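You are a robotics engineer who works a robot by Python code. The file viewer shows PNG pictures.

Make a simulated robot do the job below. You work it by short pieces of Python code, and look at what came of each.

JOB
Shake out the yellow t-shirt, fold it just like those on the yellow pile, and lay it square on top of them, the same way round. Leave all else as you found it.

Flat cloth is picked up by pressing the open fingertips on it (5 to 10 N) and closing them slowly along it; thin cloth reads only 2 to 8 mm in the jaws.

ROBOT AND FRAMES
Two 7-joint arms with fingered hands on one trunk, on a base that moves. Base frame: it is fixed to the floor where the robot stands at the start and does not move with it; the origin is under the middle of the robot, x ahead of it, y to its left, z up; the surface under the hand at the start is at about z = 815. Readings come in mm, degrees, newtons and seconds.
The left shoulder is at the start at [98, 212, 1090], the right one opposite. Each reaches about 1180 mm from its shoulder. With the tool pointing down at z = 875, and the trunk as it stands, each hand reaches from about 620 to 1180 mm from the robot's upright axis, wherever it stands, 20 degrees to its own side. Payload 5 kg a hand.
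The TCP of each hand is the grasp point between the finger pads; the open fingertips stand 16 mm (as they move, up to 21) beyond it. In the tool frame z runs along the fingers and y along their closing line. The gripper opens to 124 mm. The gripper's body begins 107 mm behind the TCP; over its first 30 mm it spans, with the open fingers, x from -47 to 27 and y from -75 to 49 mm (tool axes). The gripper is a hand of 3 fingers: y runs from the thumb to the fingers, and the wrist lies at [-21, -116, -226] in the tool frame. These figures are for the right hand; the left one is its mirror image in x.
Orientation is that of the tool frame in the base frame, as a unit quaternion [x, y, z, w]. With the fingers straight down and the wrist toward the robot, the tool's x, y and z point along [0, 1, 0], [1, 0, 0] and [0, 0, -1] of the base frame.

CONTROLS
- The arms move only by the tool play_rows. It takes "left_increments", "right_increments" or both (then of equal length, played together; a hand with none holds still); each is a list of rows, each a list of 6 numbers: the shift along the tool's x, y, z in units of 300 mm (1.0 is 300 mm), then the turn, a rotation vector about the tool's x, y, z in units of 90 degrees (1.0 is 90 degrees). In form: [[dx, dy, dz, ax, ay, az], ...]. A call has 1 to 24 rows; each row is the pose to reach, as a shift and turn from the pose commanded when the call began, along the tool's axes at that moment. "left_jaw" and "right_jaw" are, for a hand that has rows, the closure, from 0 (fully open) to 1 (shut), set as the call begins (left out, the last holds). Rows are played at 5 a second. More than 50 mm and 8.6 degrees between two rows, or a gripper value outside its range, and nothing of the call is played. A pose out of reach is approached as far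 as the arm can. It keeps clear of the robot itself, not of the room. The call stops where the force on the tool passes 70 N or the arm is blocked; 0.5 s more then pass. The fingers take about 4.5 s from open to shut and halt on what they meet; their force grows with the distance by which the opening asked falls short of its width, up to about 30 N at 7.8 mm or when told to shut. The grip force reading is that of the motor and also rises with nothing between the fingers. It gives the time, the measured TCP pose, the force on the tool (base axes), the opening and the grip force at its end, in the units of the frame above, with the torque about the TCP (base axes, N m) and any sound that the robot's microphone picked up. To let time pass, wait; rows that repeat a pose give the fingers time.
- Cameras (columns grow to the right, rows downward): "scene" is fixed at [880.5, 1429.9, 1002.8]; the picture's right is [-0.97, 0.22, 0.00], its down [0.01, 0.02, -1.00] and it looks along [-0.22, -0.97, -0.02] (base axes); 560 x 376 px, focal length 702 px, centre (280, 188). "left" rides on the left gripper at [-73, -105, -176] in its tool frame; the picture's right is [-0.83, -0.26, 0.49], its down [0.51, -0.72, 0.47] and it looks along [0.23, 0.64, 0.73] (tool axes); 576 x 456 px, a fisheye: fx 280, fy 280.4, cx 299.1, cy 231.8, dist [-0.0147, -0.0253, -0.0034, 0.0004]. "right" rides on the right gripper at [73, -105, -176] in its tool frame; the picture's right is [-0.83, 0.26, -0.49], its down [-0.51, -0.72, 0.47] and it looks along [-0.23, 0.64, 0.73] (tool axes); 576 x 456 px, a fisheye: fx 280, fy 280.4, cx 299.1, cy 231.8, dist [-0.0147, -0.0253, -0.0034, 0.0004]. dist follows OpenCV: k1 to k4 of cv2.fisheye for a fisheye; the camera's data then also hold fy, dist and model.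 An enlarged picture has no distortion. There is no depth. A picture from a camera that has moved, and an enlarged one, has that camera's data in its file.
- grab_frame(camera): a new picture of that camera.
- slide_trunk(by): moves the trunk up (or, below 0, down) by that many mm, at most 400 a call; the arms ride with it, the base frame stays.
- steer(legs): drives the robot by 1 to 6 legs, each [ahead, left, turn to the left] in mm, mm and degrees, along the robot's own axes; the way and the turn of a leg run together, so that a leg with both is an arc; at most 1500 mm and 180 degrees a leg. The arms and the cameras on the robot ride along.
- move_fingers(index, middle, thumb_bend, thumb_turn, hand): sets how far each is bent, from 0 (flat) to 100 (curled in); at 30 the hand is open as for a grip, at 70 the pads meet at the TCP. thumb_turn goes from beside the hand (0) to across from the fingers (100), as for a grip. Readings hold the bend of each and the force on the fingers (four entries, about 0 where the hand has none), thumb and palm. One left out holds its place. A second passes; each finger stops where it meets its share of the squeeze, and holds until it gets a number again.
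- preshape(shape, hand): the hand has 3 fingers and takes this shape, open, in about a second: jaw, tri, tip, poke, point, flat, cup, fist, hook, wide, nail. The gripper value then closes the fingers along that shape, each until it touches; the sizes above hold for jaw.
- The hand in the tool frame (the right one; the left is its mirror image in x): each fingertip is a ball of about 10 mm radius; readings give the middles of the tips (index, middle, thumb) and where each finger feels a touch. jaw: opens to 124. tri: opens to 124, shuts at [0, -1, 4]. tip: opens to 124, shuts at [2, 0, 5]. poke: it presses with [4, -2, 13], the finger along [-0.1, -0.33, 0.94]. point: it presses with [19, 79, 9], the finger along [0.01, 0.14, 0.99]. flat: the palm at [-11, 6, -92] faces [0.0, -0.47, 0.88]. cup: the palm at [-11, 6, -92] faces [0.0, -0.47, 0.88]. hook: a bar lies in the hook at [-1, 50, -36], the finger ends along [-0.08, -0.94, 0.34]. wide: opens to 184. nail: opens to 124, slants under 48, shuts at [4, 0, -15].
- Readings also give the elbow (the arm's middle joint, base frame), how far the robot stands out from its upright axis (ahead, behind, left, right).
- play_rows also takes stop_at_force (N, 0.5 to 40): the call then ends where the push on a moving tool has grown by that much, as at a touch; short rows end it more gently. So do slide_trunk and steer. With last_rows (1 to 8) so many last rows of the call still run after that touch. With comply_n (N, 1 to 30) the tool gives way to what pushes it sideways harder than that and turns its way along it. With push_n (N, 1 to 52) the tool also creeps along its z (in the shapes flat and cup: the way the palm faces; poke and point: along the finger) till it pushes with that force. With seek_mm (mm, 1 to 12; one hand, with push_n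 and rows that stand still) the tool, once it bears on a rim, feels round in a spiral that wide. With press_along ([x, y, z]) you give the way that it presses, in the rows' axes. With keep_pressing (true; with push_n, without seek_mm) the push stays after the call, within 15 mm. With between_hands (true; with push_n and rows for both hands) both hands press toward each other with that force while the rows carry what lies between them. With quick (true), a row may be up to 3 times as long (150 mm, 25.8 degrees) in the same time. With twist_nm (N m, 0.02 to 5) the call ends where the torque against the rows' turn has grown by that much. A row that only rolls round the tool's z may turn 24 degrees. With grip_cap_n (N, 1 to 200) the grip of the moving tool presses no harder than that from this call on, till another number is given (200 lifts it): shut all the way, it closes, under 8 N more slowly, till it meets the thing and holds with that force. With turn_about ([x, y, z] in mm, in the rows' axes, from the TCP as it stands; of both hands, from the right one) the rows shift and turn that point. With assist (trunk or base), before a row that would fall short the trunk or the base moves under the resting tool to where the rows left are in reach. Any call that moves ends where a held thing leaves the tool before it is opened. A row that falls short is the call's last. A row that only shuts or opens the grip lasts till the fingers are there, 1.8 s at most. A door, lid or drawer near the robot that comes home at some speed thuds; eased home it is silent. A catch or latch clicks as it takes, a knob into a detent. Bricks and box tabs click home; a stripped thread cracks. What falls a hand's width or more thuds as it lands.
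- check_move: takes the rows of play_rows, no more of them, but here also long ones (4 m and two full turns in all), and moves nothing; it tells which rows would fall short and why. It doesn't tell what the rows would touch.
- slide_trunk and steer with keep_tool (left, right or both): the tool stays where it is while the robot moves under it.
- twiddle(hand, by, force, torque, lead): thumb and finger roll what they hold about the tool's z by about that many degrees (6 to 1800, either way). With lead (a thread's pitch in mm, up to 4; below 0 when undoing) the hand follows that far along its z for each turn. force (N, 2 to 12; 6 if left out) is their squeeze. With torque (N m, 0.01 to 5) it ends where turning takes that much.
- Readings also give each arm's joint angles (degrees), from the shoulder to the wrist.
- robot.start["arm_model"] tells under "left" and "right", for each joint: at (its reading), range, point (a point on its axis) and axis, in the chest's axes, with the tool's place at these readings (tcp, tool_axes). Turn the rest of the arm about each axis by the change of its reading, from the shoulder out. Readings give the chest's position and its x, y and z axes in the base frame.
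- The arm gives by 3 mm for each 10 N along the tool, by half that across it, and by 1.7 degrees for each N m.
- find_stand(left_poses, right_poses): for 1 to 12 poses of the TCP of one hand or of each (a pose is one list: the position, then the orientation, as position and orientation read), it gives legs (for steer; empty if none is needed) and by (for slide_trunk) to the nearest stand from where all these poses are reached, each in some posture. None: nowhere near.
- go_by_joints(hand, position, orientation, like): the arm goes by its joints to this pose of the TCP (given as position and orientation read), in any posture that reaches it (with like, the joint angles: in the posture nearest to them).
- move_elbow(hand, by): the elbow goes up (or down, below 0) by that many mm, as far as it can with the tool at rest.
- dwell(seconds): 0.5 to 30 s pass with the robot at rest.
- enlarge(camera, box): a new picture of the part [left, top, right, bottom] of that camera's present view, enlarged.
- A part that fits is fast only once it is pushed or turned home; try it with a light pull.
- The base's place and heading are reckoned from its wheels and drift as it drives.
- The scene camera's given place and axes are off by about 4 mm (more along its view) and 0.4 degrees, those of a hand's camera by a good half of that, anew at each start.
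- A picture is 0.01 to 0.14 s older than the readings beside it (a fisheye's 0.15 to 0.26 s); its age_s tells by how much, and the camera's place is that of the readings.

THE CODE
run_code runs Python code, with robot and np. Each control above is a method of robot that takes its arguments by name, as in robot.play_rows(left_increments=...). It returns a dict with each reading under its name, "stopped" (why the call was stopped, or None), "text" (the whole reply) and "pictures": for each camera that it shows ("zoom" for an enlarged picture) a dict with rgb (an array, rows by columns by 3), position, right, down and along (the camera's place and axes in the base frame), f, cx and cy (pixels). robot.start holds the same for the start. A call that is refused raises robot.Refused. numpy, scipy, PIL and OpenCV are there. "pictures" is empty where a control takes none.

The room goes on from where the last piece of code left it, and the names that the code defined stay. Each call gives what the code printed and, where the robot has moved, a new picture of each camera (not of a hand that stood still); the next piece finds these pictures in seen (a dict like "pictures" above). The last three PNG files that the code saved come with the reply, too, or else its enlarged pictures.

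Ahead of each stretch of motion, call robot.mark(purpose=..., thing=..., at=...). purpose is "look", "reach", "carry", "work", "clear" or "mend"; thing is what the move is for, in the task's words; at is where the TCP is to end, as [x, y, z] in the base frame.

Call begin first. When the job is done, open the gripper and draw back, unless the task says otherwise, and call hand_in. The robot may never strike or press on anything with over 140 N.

Request:
begin()

```text
The code runs in /workdir/runs/start0.
t: 0.0
left_position: [568.0, 482.9, 983.6]
left_orientation: [0.706, 0.708, 0.001, 0.004]
left_wrist_force: [0.0, 0.0, 0.0]
left_torque: [0.0, 0.0, 0.0]
left_finger_gap: 123.5
left_grip_force: 0.0
left_shape: jaw
left_bend: [30.0, 30.0, 30.0, 97.0]
left_finger forces: [0.0, 0.0, 0.1, 0.0, 0.1, 0.1]
left_fingertips: [[-9.1, 71.0, 4.0], [15.4, 71.3, 5.7], [-0.3, -72.1, 2.1]]
left_joint angles: [38.4, 69.6, 29.1, 127.3, 72.4, -94.1, 26.0]
left_elbow: [136.2, 665.8, 941.0]
right_position: [721.5, -202.3, 952.7]
right_orientation: [0.708, 0.707, -0.004, -0.002]
right_wrist_force: [0.0, 0.0, 0.0]
right_torque: [0.0, 0.0, 0.0]
right_finger_gap: 123.8
right_grip_force: 0.0
right_shape: jaw
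right_bend: [30.0, 30.0, 30.0, 97.0]
right_finger forces: [0.0, 0.0, 0.0, 0.1, 0.0, 0.0]
right_fingertips: [[9.3, 70.2, 4.3], [-16.2, 72.0, 4.9], [-0.1, -71.7, 1.5]]
right_joint angles: [102.3, 50.6, -48.7, 120.9, -124.7, 97.7, -125.5]
right_elbow: [405.0, -564.1, 982.1]
trunk travel left (down, up): [-279.0, 284.0]
robot x, y, heading: [-3.2, -0.5, 0.2]
stands out: [820.0, 300.0, 760.0, 660.0]
chest position: [81.9, 0.1, 1102.0]
chest axes: [[0.8094, 0.0, -0.5872], [0.0, 1.0, 0.0], [0.5872, 0.0, 0.8094]]
at 0 s; pictures: scene, right, left
```

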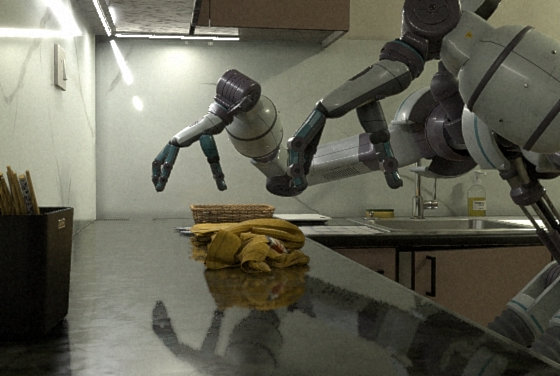

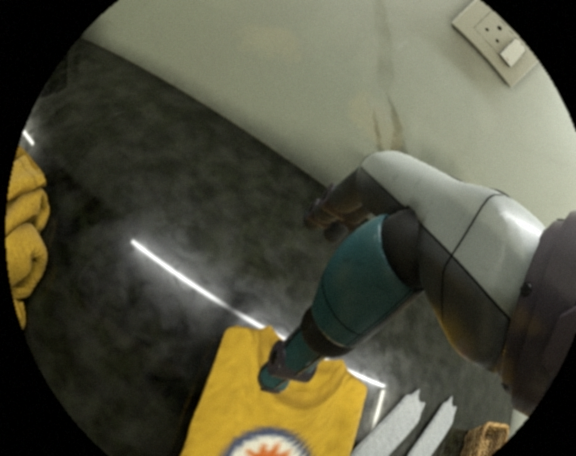

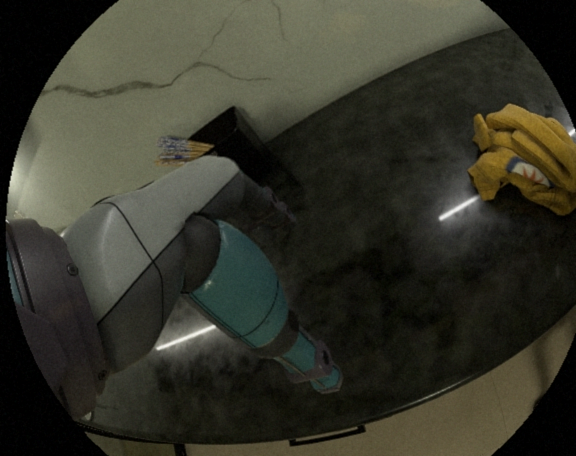

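```python
import numpy as np, cv2
from PIL import Image
print(robot.start.keys())
for k,v in robot.start['pictures'].items():
    print(k,{a:(b if a!='rgb' else b.shape) for a,b in v.items()})
print(robot.start['arm_model'])
z=robot.enlarge(camera='scene',box=[160,180,340,300])
print(z['text'])
Image.fromarray(z['pictures']['zoom']['rgb']).save('z1.png')
for c in ['left','right']:
    Image.fromarray(robot.start['pictures'][c]['rgb']).resize((1152,912),Image.LANCZOS).save(c+'.png')
```

```text
dict_keys(['stopped', 'text', 't', 'left_position', 'left_orientation', 'left_wrist_force', 'left_torque', 'left_finger_gap', 'left_grip_force', 'left_shape', 'left_bend', 'left_finger forces', 'left_fingertips', 'left_joint angles', 'left_elbow', 'right_position', 'right_orientation', 'right_wrist_force', 'right_torque', 'right_finger_gap', 'right_grip_force', 'right_shape', 'right_bend', 'right_finger forces', 'right_fingertips', 'right_joint angles', 'right_elbow', 'trunk travel left (down, up)', 'robot x, y, heading', 'stands out', 'chest position', 'chest axes', 'pictures', 'arm_model'])
scene {'position': array([ 880.5, 1429.9, 1002.8]), 'right': array([-0.9746,  0.2242,  0.    ]), 'down': array([ 0.0054,  0.0236, -0.9997]), 'along': array([-0.2241, -0.9743, -0.0242]), 'f': 701.6, 'cx': 280.0, 'cy': 188.0, 'age_s': 0.098, 'rgb': (376, 560, 3)}
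right {'position': array([ 617.6, -128.2, 1129.2]), 'right': array([ 0.2647, -0.8294,  0.4921]), 'down': array([-0.7265, -0.5071, -0.4639]), 'along': array([ 0.6342, -0.2346, -0.7367]), 'f': 280.0, 'cx': 299.1, 'cy': 231.8, 'fy': 280.4, 'dist': array([-0.0147, -0.0253, -0.0034,  0.0004]), 'model': 'fisheye', 'age_s': 0.212, 'rgb': (456, 576, 3)}
left {'position': array([ 462.4,  411.3, 1158.7]), 'right': array([-0.2579, -0.833 , -0.4896]), 'down': array([-0.7191,  0.5038, -0.4785]), 'along': array([ 0.6452,  0.2287, -0.729 ]), 'f': 280.0, 'cx': 299.1, 'cy': 231.8, 'fy': 280.4, 'dist': array([-0.0147, -0.0253, -0.0034,  0.0004]), 'model': 'fisheye', 'age_s': 0.213, 'rgb': (456, 576, 3)}
{'left': {'at': [38.41, 69.57, 29.06, 127.33, 72.37, -94.1, 25.97], 'range': [[-66.0, 170.0], [-23.0, 147.0], [-147.0, 147.0], [2.0, 144.0], [-164.0, 164.0], [-115.0, 115.0], [-172.0, 172.0]], 'point': [[20.0, 127.9, 0.0], [20.0, 211.7, 0.0], [51.1, 346.2, -39.3], [138.2, 666.1, -98.5], [179.7, 635.3, 37.8], [236.3, 505.2, 302.4], [288.9, 505.0, 286.6]], 'axis': [[0.0, -1.0, 0.0], [0.7836, 0.0, 0.6213], [-0.2169, -0.9371, 0.2735], [0.8895, -0.3051, -0.3401], [-0.1882, 0.4335, -0.8813], [-0.1274, -0.9005, -0.4157], [-0.9579, 0.003, 0.2871]], 'slides': [False, False, False, False, False, False, False], 'tcp': [463.1, 482.9, 189.4], 'tool_axes': [[0.0018, 1.0, -0.0042], [0.8058, 0.001, 0.5922], [0.5922, -0.0045, -0.8058]]}, 'right': {'at': [102.33, 50.55, -48.74, 120.88, -124.67, 97.73, -125.54], 'range': [[-66.0, 170.0], [-23.0, 147.0], [-147.0, 147.0], [2.0, 144.0], [-164.0, 164.0], [-115.0, 115.0], [-172.0, 172.0]], 'point': [[20.0, -128.0, 0.0], [20.0, -211.7, 0.0], [109.1, -322.6, 19.5], [332.3, -564.0, 92.5], [365.9, -465.1, 194.1], [380.1, -223.0, 371.2], [432.6, -223.1, 354.6]], 'axis':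 [[0.0, -1.0, 0.0], [0.2135, 0.0, -0.9769], [0.6207, -0.7722, 0.1356], [-0.658, -0.419, 0.6257], [0.0472, 0.8063, 0.5897], [-0.2438, 0.5818, -0.7759], [0.9535, -0.0023, -0.3014]], 'slides': [False, False, False, False, False, False, False], 'tcp': [605.3, -202.2, 254.7], 'tool_axes': [[0.0024, 1.0, -0.0001], [0.8145, -0.0019, 0.5801], [0.5801, -0.0015, -0.8145]]}}
3.11 times; it has an f, cx and cy of its own
at 0 s; pictures: z1.png, left.png, right.png
```

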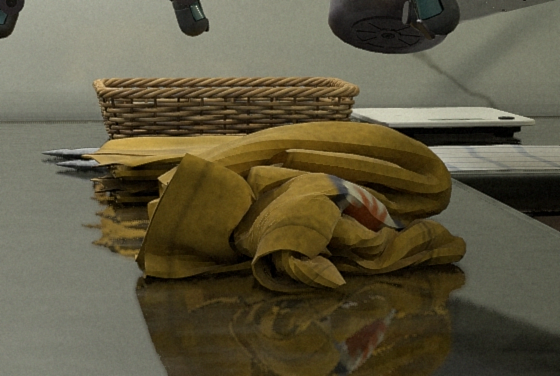

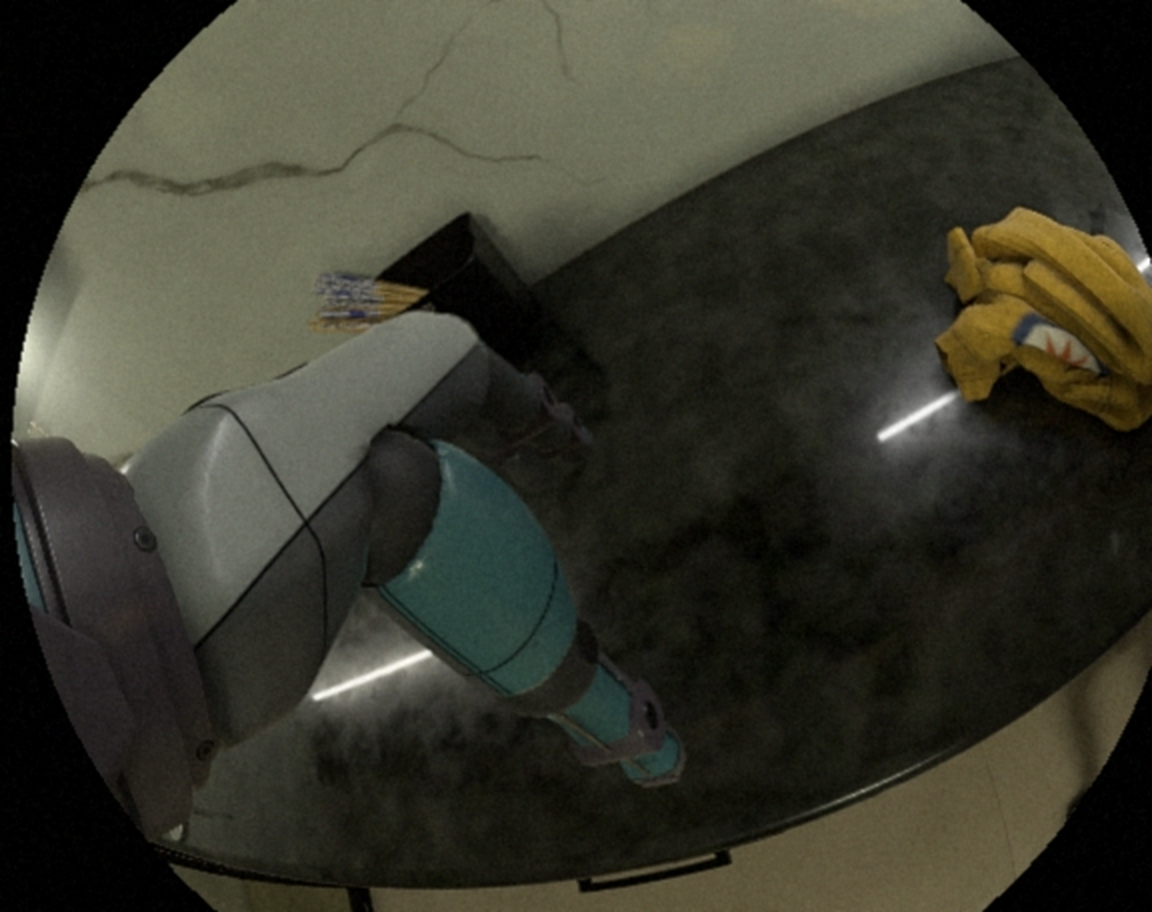

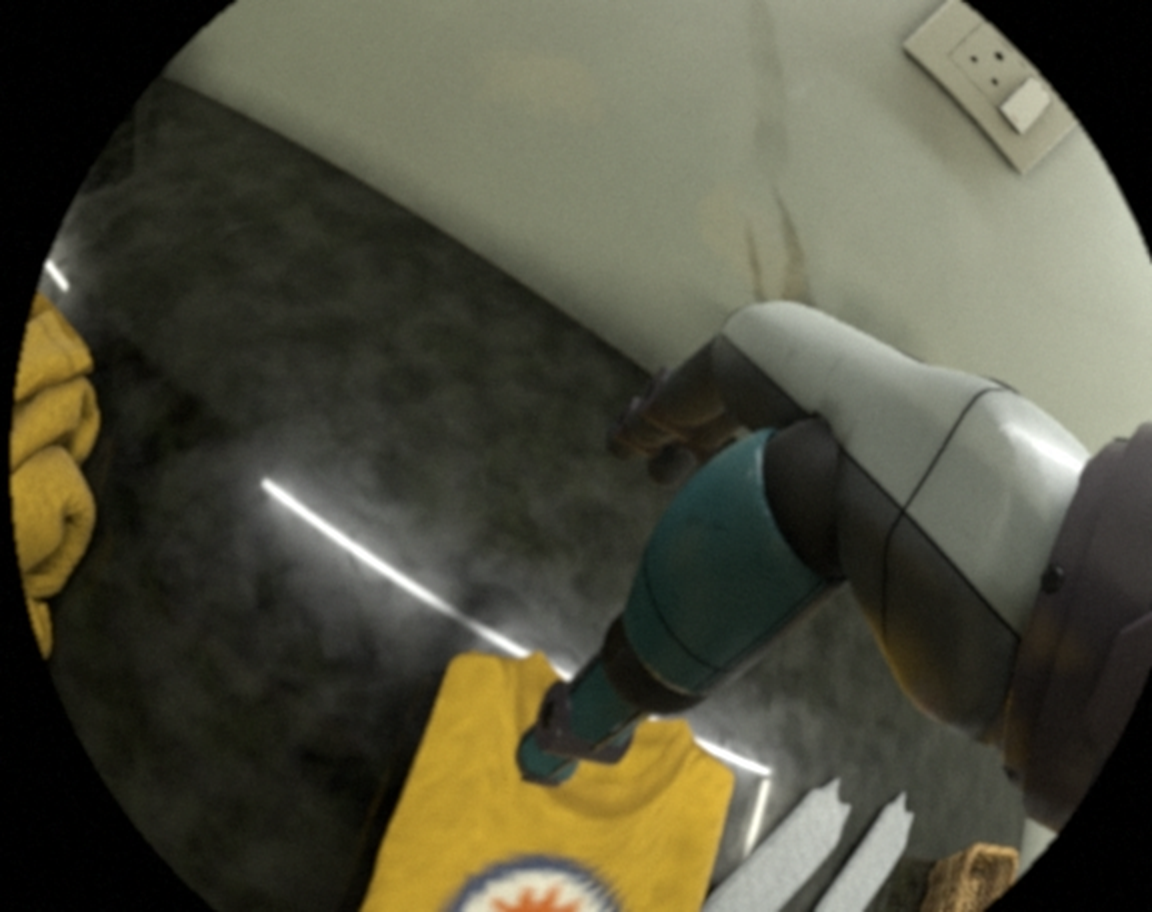

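```python
from scipy.spatial.transform import Rotation as Rot
ZT=815.
def proj(p,P):
    P=np.asarray(P,float); d=P-p['position']
    x=d@p['right']; y=d@p['down']; z=d@p['along']
    if p.get('model')=='fisheye':
        r=np.hypot(x,y); th=np.arctan2(r,z); k=p['dist']
        td=th*(1+k[0]*th**2+k[1]*th**4+k[2]*th**6+k[3]*th**8)
        s=td/np.maximum(r,1e-9)
        u=p['f']*x*s+p['cx']; v=p.get('fy',p['f'])*y*s+p['cy']
        bad=th>1.25
    else:
        u=p['f']*x/z+p['cx']; v=p['f']*y/z+p['cy']; bad=z<=0
    u=np.where(bad,-1e4,u); v=np.where(bad,-1e4,v)
    return np.stack([u,v],-1)
def ray(p,u,v):
    x=(u-p['cx'])/p['f']; y=(v-p['cy'])/p.get('fy',p['f'])
    if p.get('model')=='fisheye':
        td=np.hypot(x,y); th=td; k=p['dist']
        for i in range(30): th=td/(1+k[0]*th**2+k[1]*th**4+k[2]*th**6+k[3]*th**8)
        s=np.sin(th)/max(td,1e-9); d=x*s*p['right']+y*s*p['down']+np.cos(th)*p['along']
    else:
        d=x*p['right']+y*p['down']+p['along']
    return d/np.linalg.norm(d)
def onz(p,u,v,z=ZT):
    d=ray(p,u,v); return p['position']+d*(z-p['position'][2])/d[2]
def tri(obs):
    A=np.zeros((3,3));b=np.zeros(3)
    for p,u,v in obs:
        d=ray(p,u,v);M=np.eye(3)-np.outer(d,d);A+=M;b+=M@p['position']
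    X=np.linalg.solve(A,b)
    return X,[float(np.linalg.norm(np.cross(X-p['position'],ray(p,u,v)))) for p,u,v in obs]
def ortho(p,xr=(350,1150),yr=(-700,900),z=ZT,s=0.75,grid=100,gain=1.0,name=None):
    # picture up = +x, picture left = +y
    W=int((yr[1]-yr[0])*s);H=int((xr[1]-xr[0])*s)
    Y,X=np.meshgrid(yr[1]-(np.arange(W)+.5)/s,xr[1]-(np.arange(H)+.5)/s)
    uv=proj(p,np.stack([X,Y,np.full_like(X,z)],-1)).astype(np.float32)
    im=cv2.remap(np.ascontiguousarray(p['rgb']),uv[...,0]-.5,uv[...,1]-.5,cv2.INTER_CUBIC)
    im=np.clip(im.astype(float)*gain,0,255).astype(np.uint8)
    if grid:
        ov=im.copy()
        for x in range(int(np.ceil(xr[0]/grid)*grid),int(xr[1])+1,grid):
            r=int((xr[1]-x)*s);cv2.line(ov,(0,r),(W,r),(0,255,255),1)
        for y in range(int(np.ceil(yr[0]/grid)*grid),int(yr[1])+1,grid):
            c=int((yr[1]-y)*s);cv2.line(ov,(c,0),(c,H),(0,255,255),1)
        im=cv2.addWeighted(im,.75,ov,.25,0)
        for x in range(int(np.ceil(xr[0]/grid)*grid),int(xr[1])+1,grid):
            r=int((xr[1]-x)*s);cv2.putText(im,str(x),(2,r-2),0,.4,(0,255,255),1)
        for y in range(int(np.ceil(yr[0]/grid)*grid),int(yr[1])+1,grid):
            c=int((yr[1]-y)*s);cv2.putText(im,str(y),(c+2,12),0,.4,(0,255,255),1)
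    if name: Image.fromarray(im).save(name)
    return im
P0=robot.start['pictures']
ortho(P0['left'],xr=(200,1200),yr=(-500,1200),name='ol.png',gain=1.5)
ortho(P0['right'],xr=(200,1200),yr=(-900,600),name='or.png',gain=1.3)
Image.fromarray(P0['scene']['rgb']).resize((1400,940),Image.LANCZOS).save('sc.png')
```

```text
at 0 s; pictures: ol.png, or.png, sc.png
```

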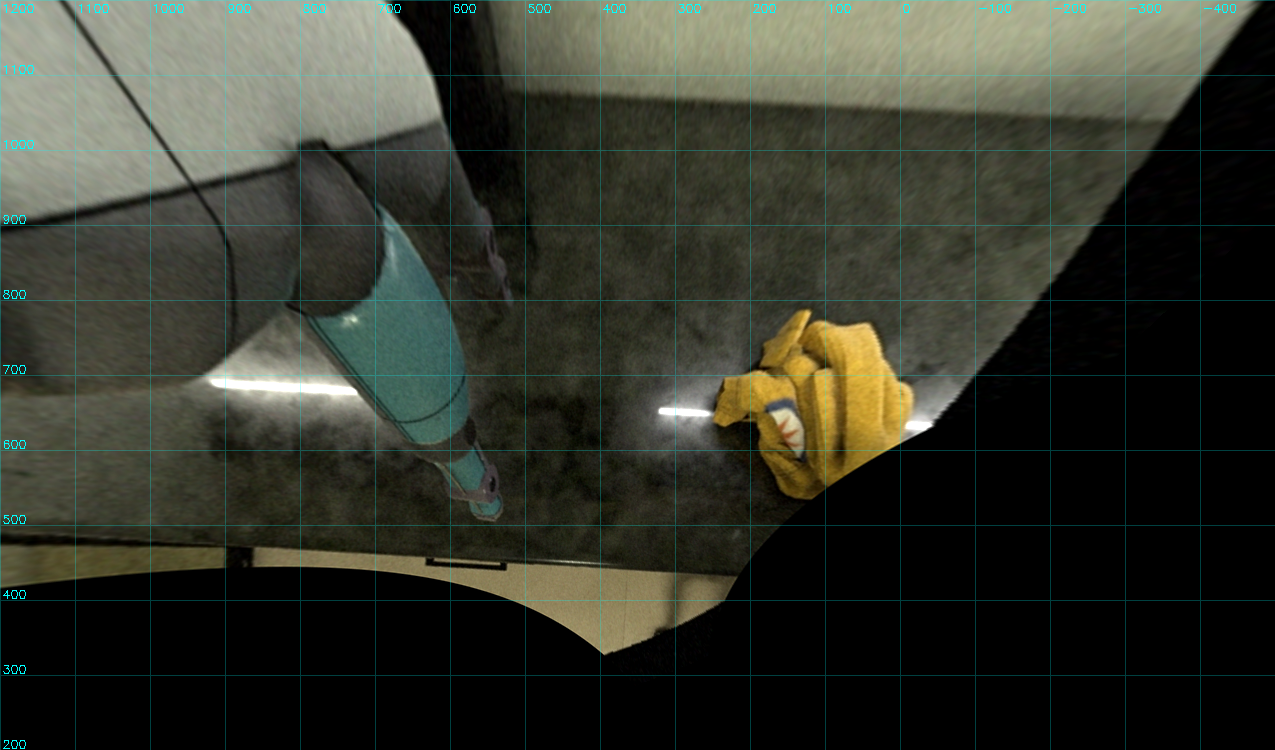

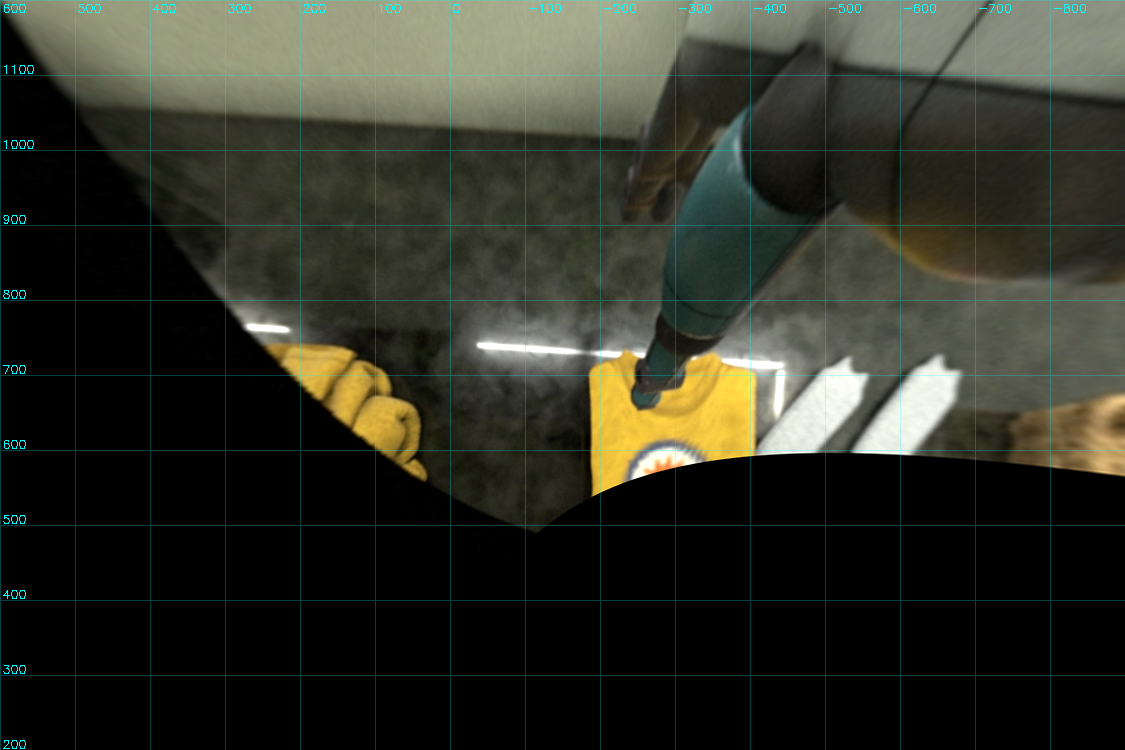

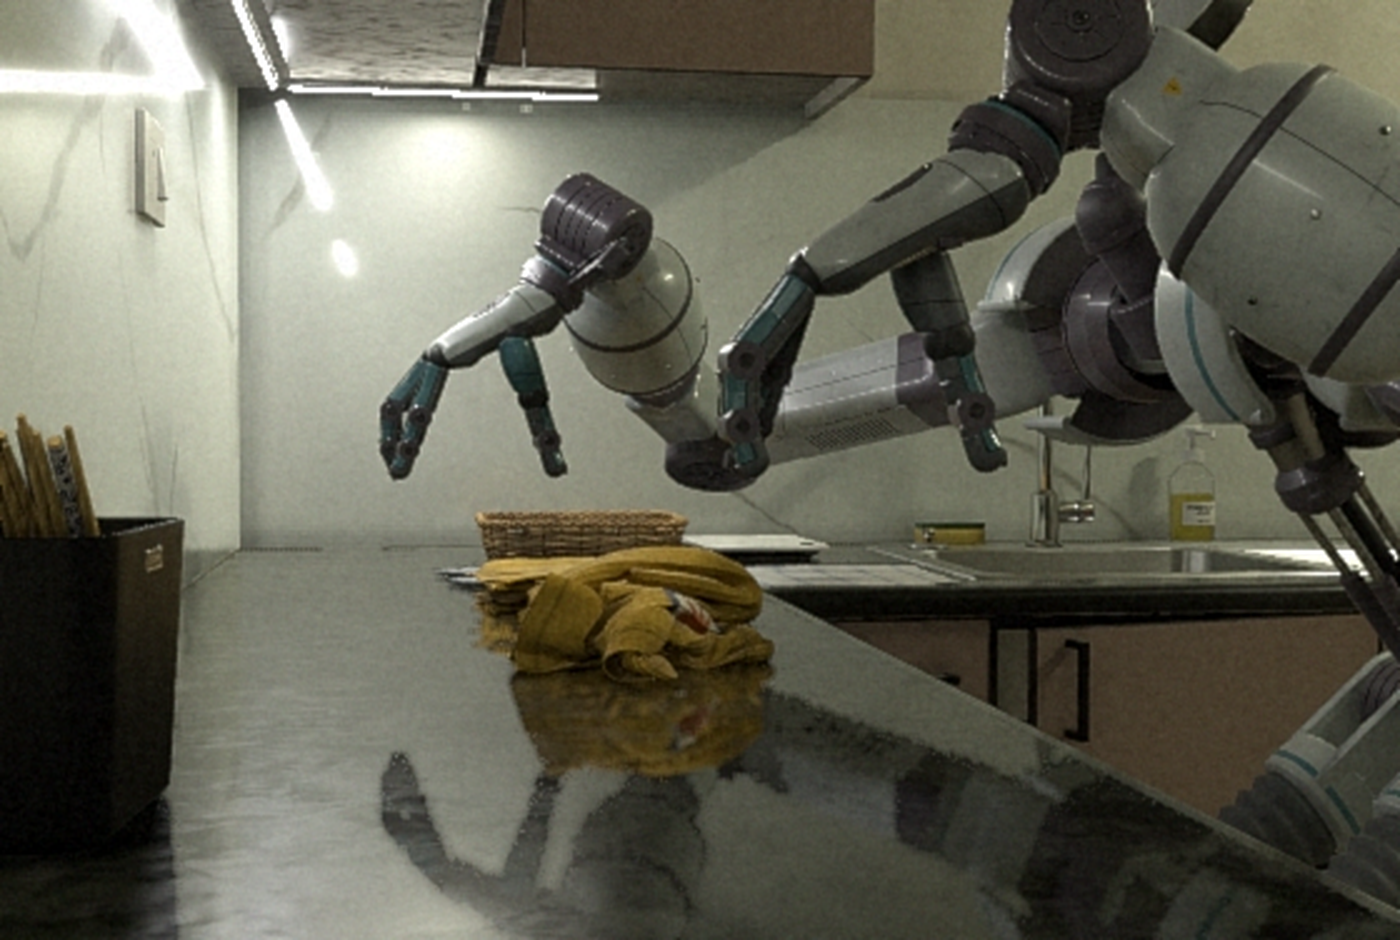

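```python
def zoom(cam,box,name=None,up=1.0,gain=1.0):
    z=robot.enlarge(camera=cam,box=box)['pictures']['zoom']
    im=np.clip(z['rgb'].astype(float)*gain,0,255).astype(np.uint8)
    if up!=1: im=cv2.resize(im,None,fx=up,fy=up,interpolation=cv2.INTER_CUBIC)
    if name: Image.fromarray(im).save(name)
    return z
za=zoom('scene',[165,205,255,265],'a.png',2,1.5)
zb=zoom('scene',[195,205,320,290],'b.png',2,1.6)
zc=zoom('scene',[60,0,380,120],'c.png',2)
sc=P0['scene']
for u,v in [(191,33),(198,0),(349,30),(96,36),(240,37)]:
    d=ray(sc,u,v); print(u,v,[np.round(sc['position']+d*(y-sc['position'][1])/d[1]) for y in (500,0,-500,-1000,-1500)])
print(onz(sc,96,220),onz(sc,70,315),onz(sc,45,338))
```

```text
191 33 [array([ 787.,  500., 1184.]), array([ 736.,    0., 1282.]), array([ 686., -500., 1379.]), array([  635., -1000.,  1477.]), array([  585., -1500.,  1574.])]
198 0 [array([ 777.,  500., 1228.]), array([ 722.,    0., 1349.]), array([ 667., -500., 1470.]), array([  611., -1000.,  1591.]), array([  556., -1500.,  1712.])]
349 30 [array([ 569.,  500., 1198.]), array([ 401.,    0., 1303.]), array([ 233., -500., 1408.]), array([   66., -1000.,  1513.]), array([ -102., -1500.,  1618.])]
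96 36 [array([ 908.,  500., 1175.]), array([ 922.,    0., 1268.]), array([ 937., -500., 1360.]), array([  951., -1000.,  1453.]), array([  966., -1500.,  1546.])]
240 37 [array([ 721.,  500., 1182.]), array([ 636.,    0., 1278.]), array([ 550., -500., 1374.]), array([  465., -1000.,  1470.]), array([  379., -1500.,  1567.])]
[  965.90946196 -1346.94559053   815.        ] [943.28661626 480.5268411  815.        ] [962.18880578 605.59654433 815.        ]
at 0 s; pictures: a.png, b.png, c.png
```

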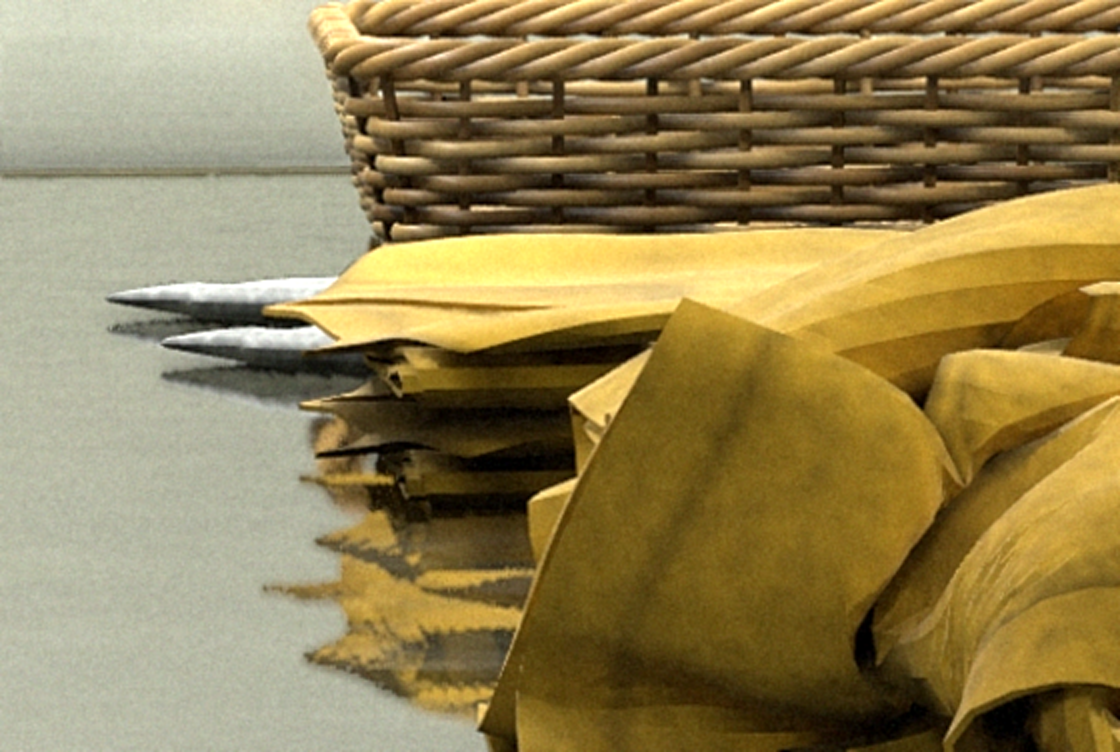

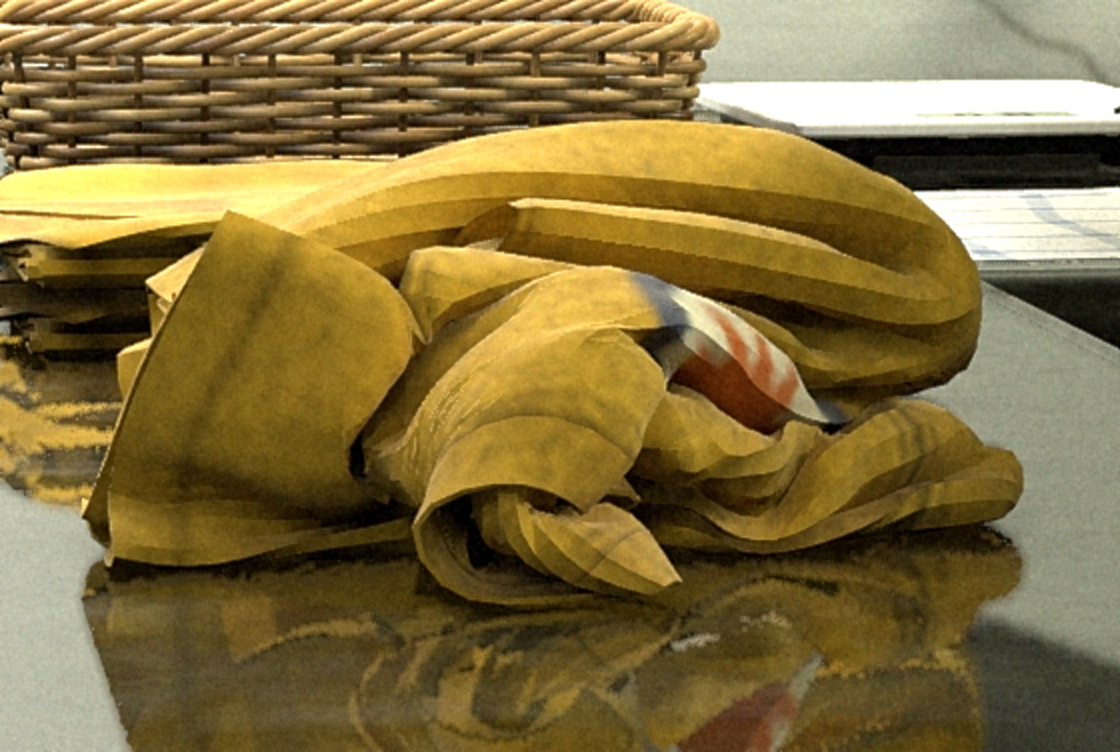

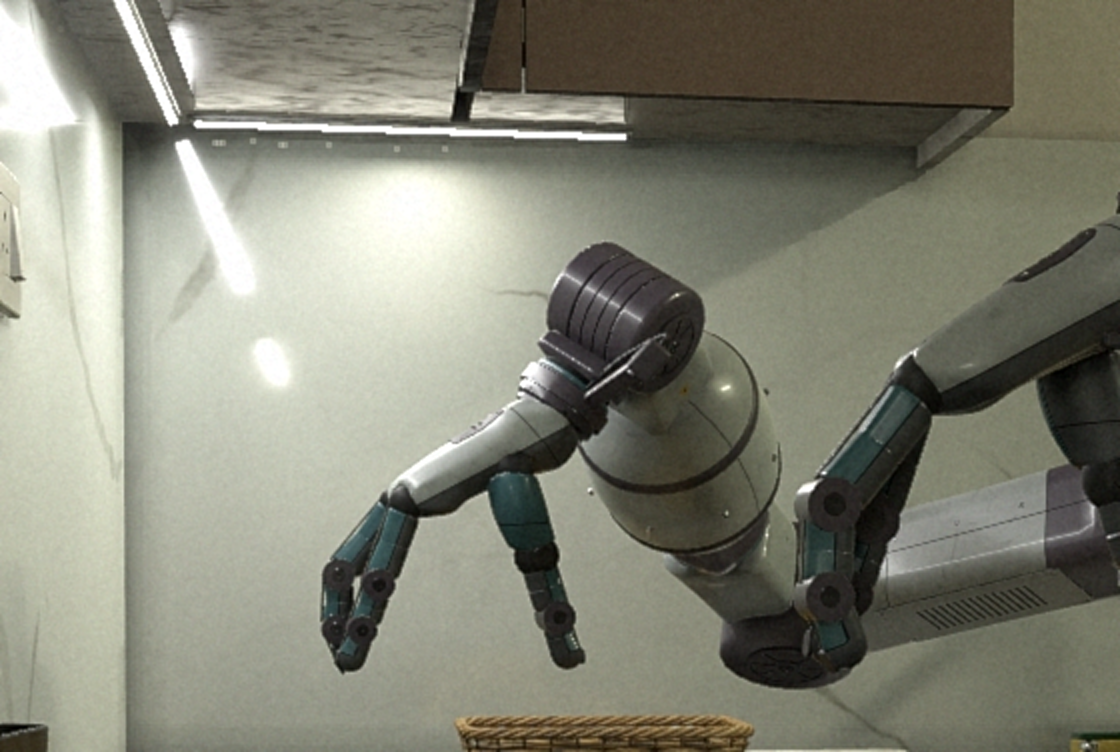

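```python
z1=zoom('left',[455,85,576,235],'a.png',2,1.4)
z2=zoom('right',[170,300,400,456],'b.png',2,1.1)
z3=zoom('right',[0,130,110,340],'c.png',2,1.3)
for z in (z1,z2,z3): print({a:(b if a!='rgb' else b.shape) for a,b in z.items()})
```

```text
{'position': array([ 462.4,  411.3, 1158.7]), 'right': array([-0.2579, -0.833 , -0.4896]), 'down': array([-0.7191,  0.5038, -0.4785]), 'along': array([ 0.6452,  0.2287, -0.729 ]), 'f': 266.1, 'cx': 5.0, 'cy': 570.6, 'age_s': 0.213, 'rgb': (576, 576, 3)}
{'position': array([ 617.6, -128.2, 1129.2]), 'right': array([ 0.2647, -0.8294,  0.4921]), 'down': array([-0.7265, -0.5071, -0.4639]), 'along': array([ 0.6342, -0.2346, -0.7367]), 'f': 466.5, 'cx': 331.9, 'cy': -58.0, 'age_s': 0.212, 'rgb': (576, 576, 3)}
{'position': array([ 617.6, -128.2, 1129.2]), 'right': array([ 0.2647, -0.8294,  0.4921]), 'down': array([-0.7265, -0.5071, -0.4639]), 'along': array([ 0.6342, -0.2346, -0.7367]), 'f': 134.3, 'cx': 287.8, 'cy': 287.8, 'age_s': 0.212, 'rgb': (576, 576, 3)}
at 0 s; pictures: a.png, b.png, c.png
```

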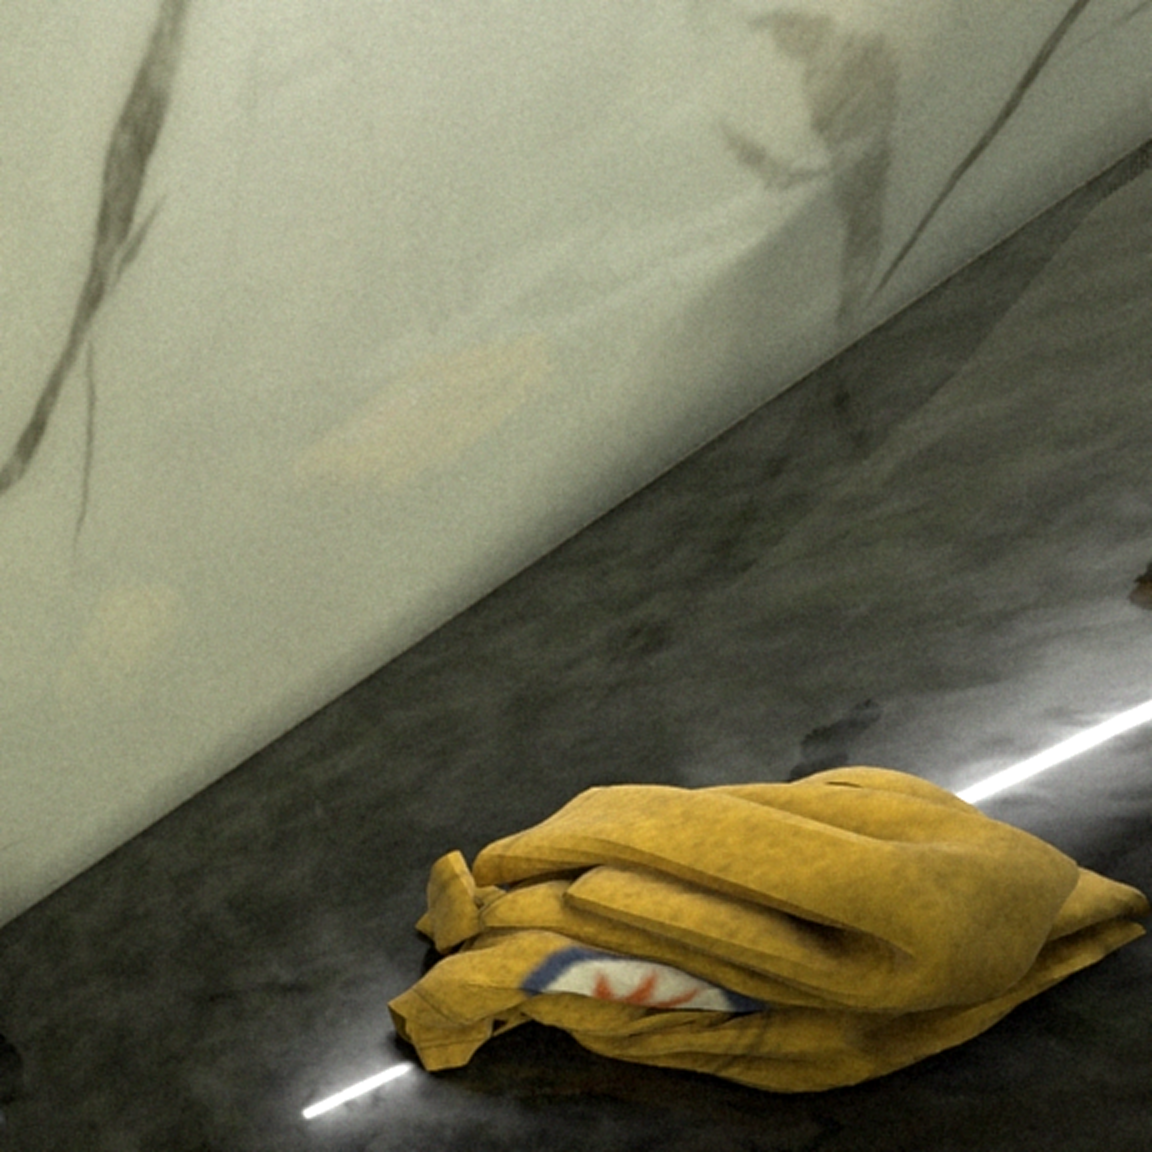

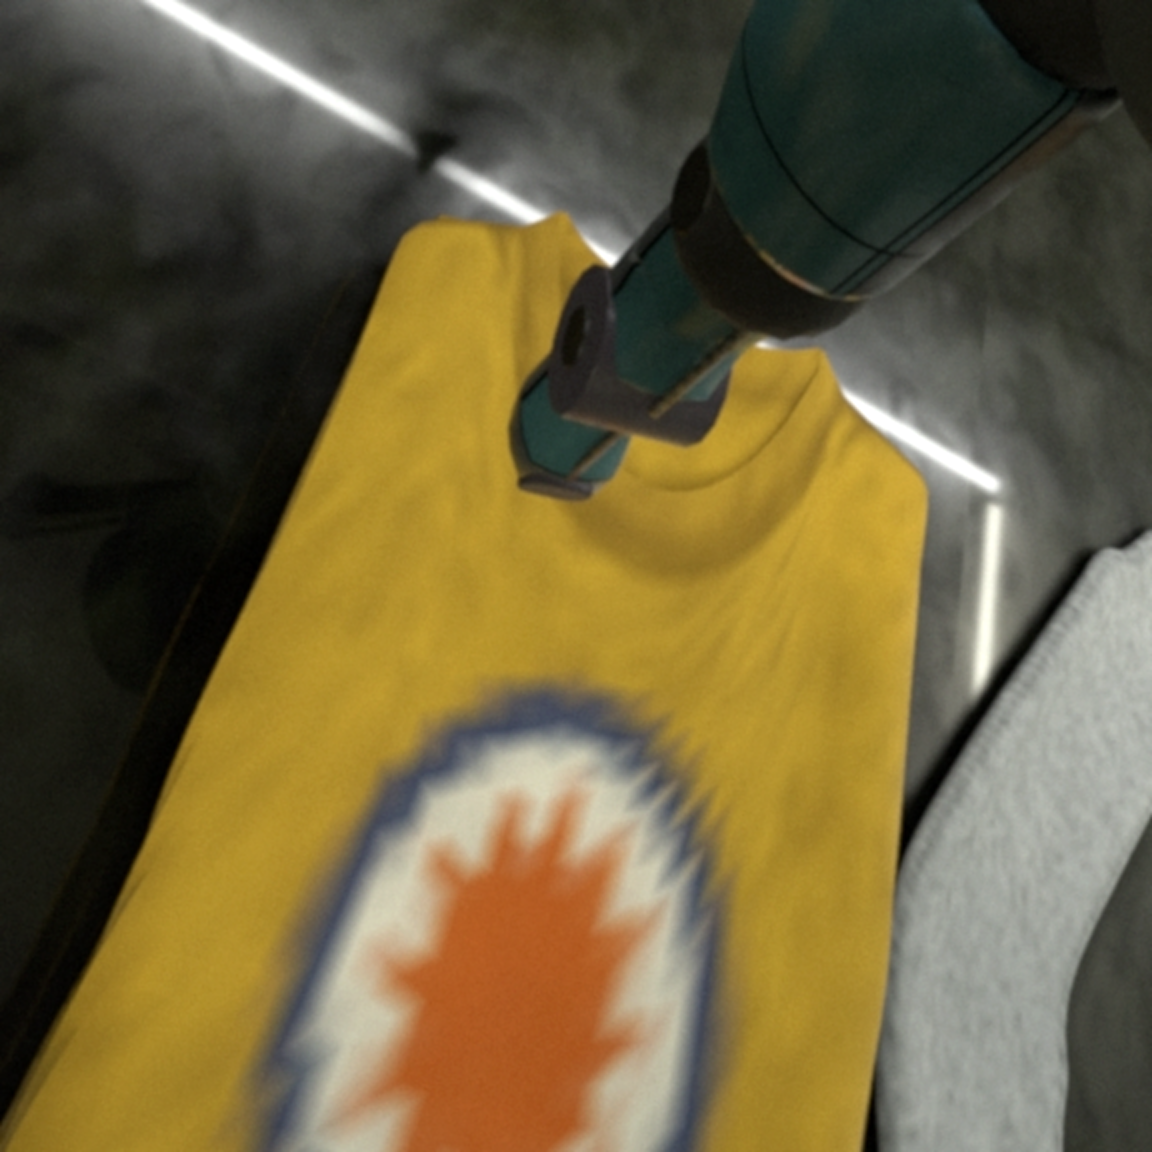

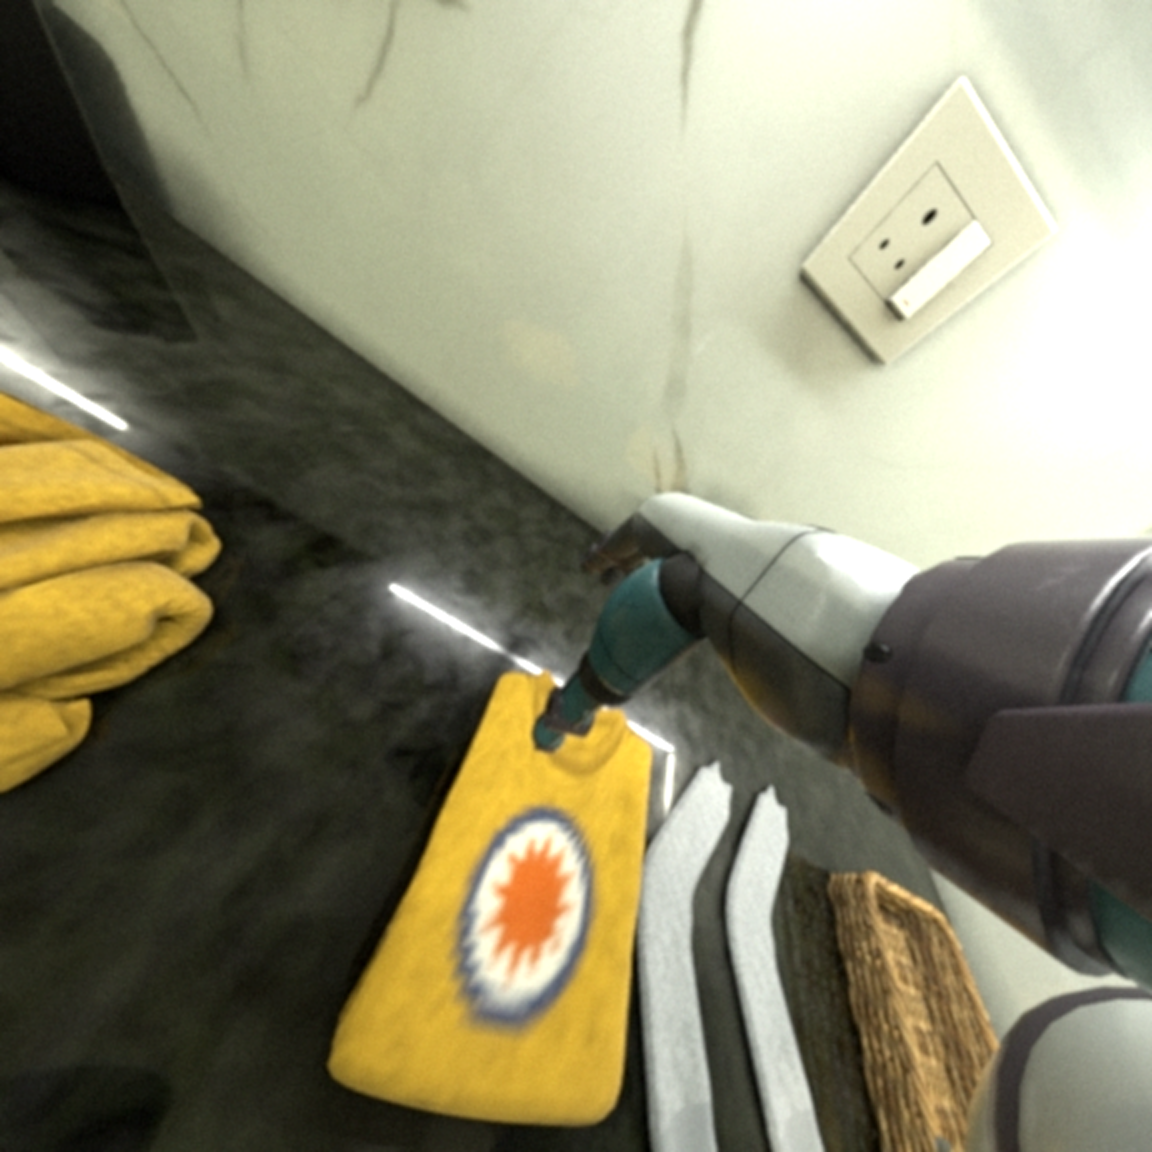

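```python
# pile collar peaks seen from scene (za) and right cam (z2)
print(tri([(za,265/2,310/2),(z2,822/2,349/2)]))
print(tri([(za,303/2,352/2),(z2,565/2,212/2)]))
pile_pic0=z3
ortho(z3,xr=(380,800),yr=(-700,-50),z=855,s=2,grid=50,name='a.png')
ortho(z1,xr=(430,850),yr=(-100,350),z=850,s=2,grid=50,name='b.png',gain=1.4)
for u,v in [(500,675),(550,672),(622,708),(652,750),(618,1105),(600,1122),(332,1075),(329,1055),(470,1115)]:
    print(u,v,np.round(onz(z3,u/2,v/2,855)))
```

```text
(array([ 716.21776649, -322.21403263,  856.40262277]), [0.8031033245074845, 0.8031033245075312])
(array([ 718.65141435, -221.37332505,  856.81696424]), [0.6441044835520151, 0.6441044835519887])
500 675 [ 694. -178.  855.]
550 672 [ 718. -226.  855.]
622 708 [ 718. -324.  855.]
652 750 [ 690. -372.  855.]
618 1105 [ 486. -366.  855.]
600 1122 [ 480. -353.  855.]
332 1075 [ 489. -185.  855.]
329 1055 [ 494. -180.  855.]
470 1115 [ 481. -265.  855.]
at 0 s; pictures: a.png, b.png
```

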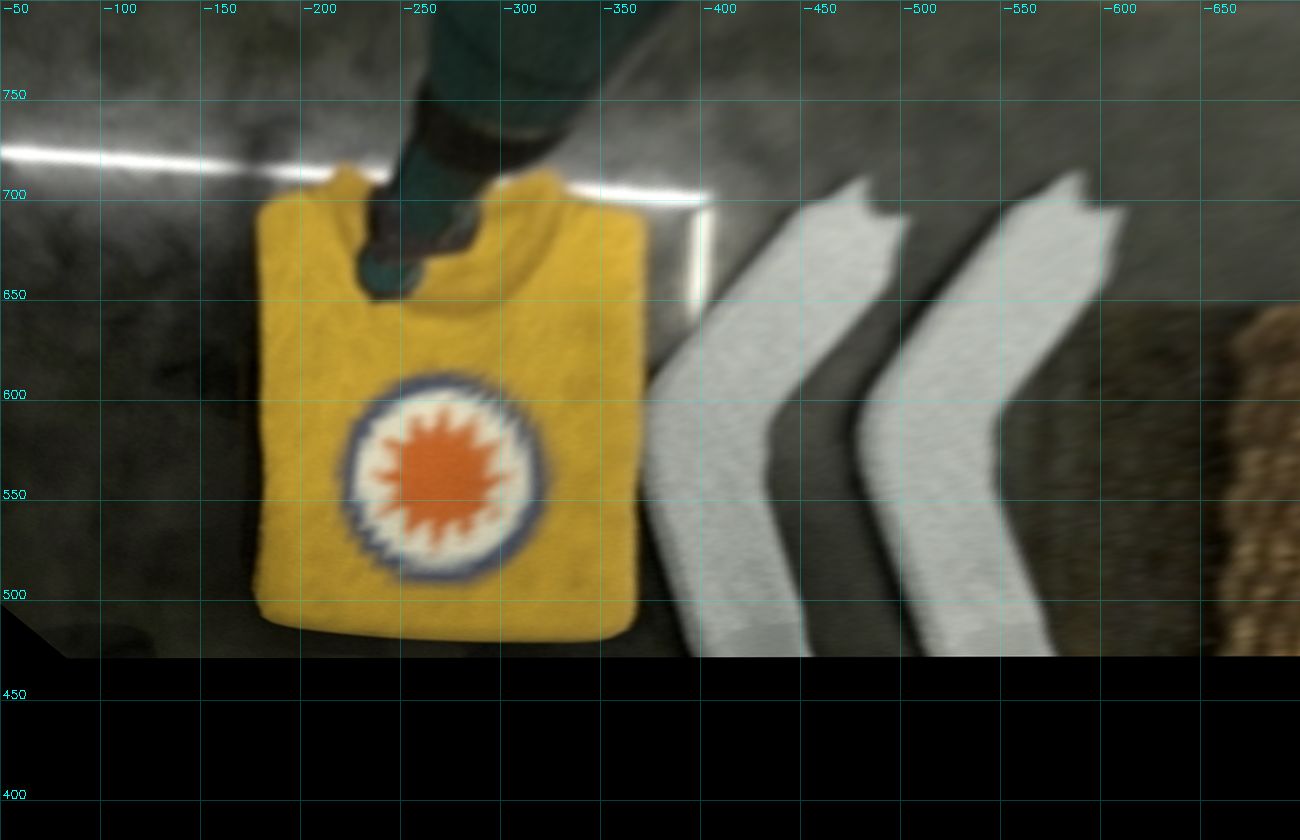

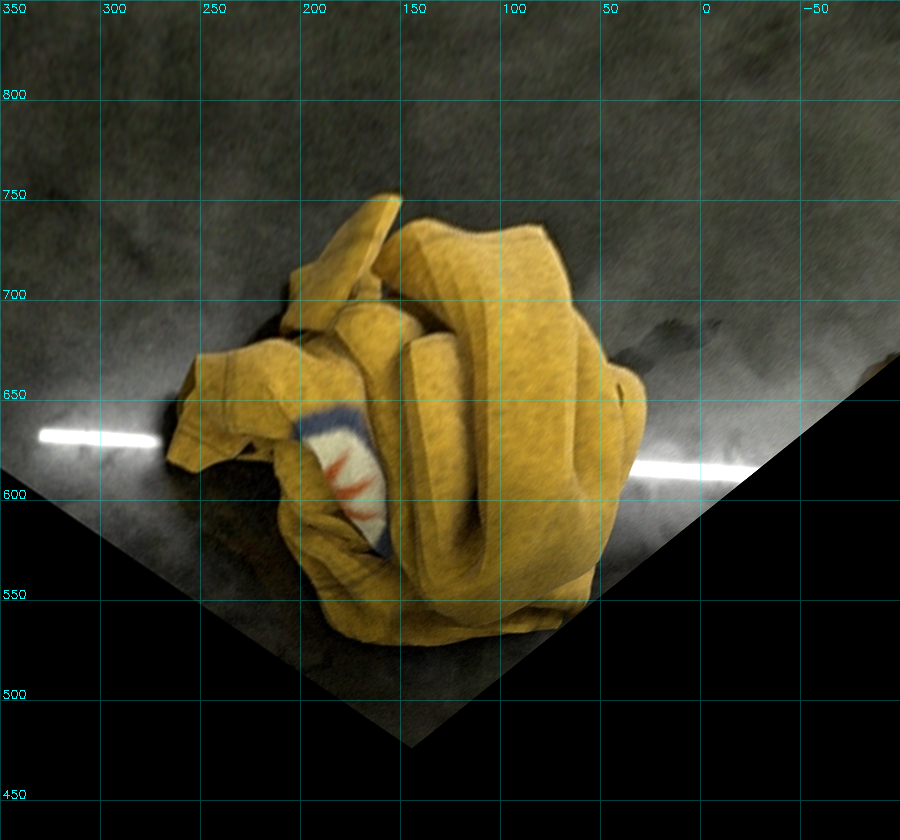

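```python
s1=zoom('scene',[198,222,268,282],'a.png',2,1.9)
s2=zoom('scene',[245,222,315,282],'b.png',2,1.9)
l1=zoom('left',[466,110,530,205],'c.png',2,1.5)
print({a:(b if a!='rgb' else b.shape) for a,b in l1.items()})
```

```text
{'position': array([ 462.4,  411.3, 1158.7]), 'right': array([-0.2579, -0.833 , -0.4896]), 'down': array([-0.7191,  0.5038, -0.4785]), 'along': array([ 0.6452,  0.2287, -0.729 ]), 'f': 959.1, 'cx': -661.1, 'cy': 666.7, 'age_s': 0.213, 'rgb': (576, 576, 3)}
at 0 s; pictures: a.png, b.png, c.png
```

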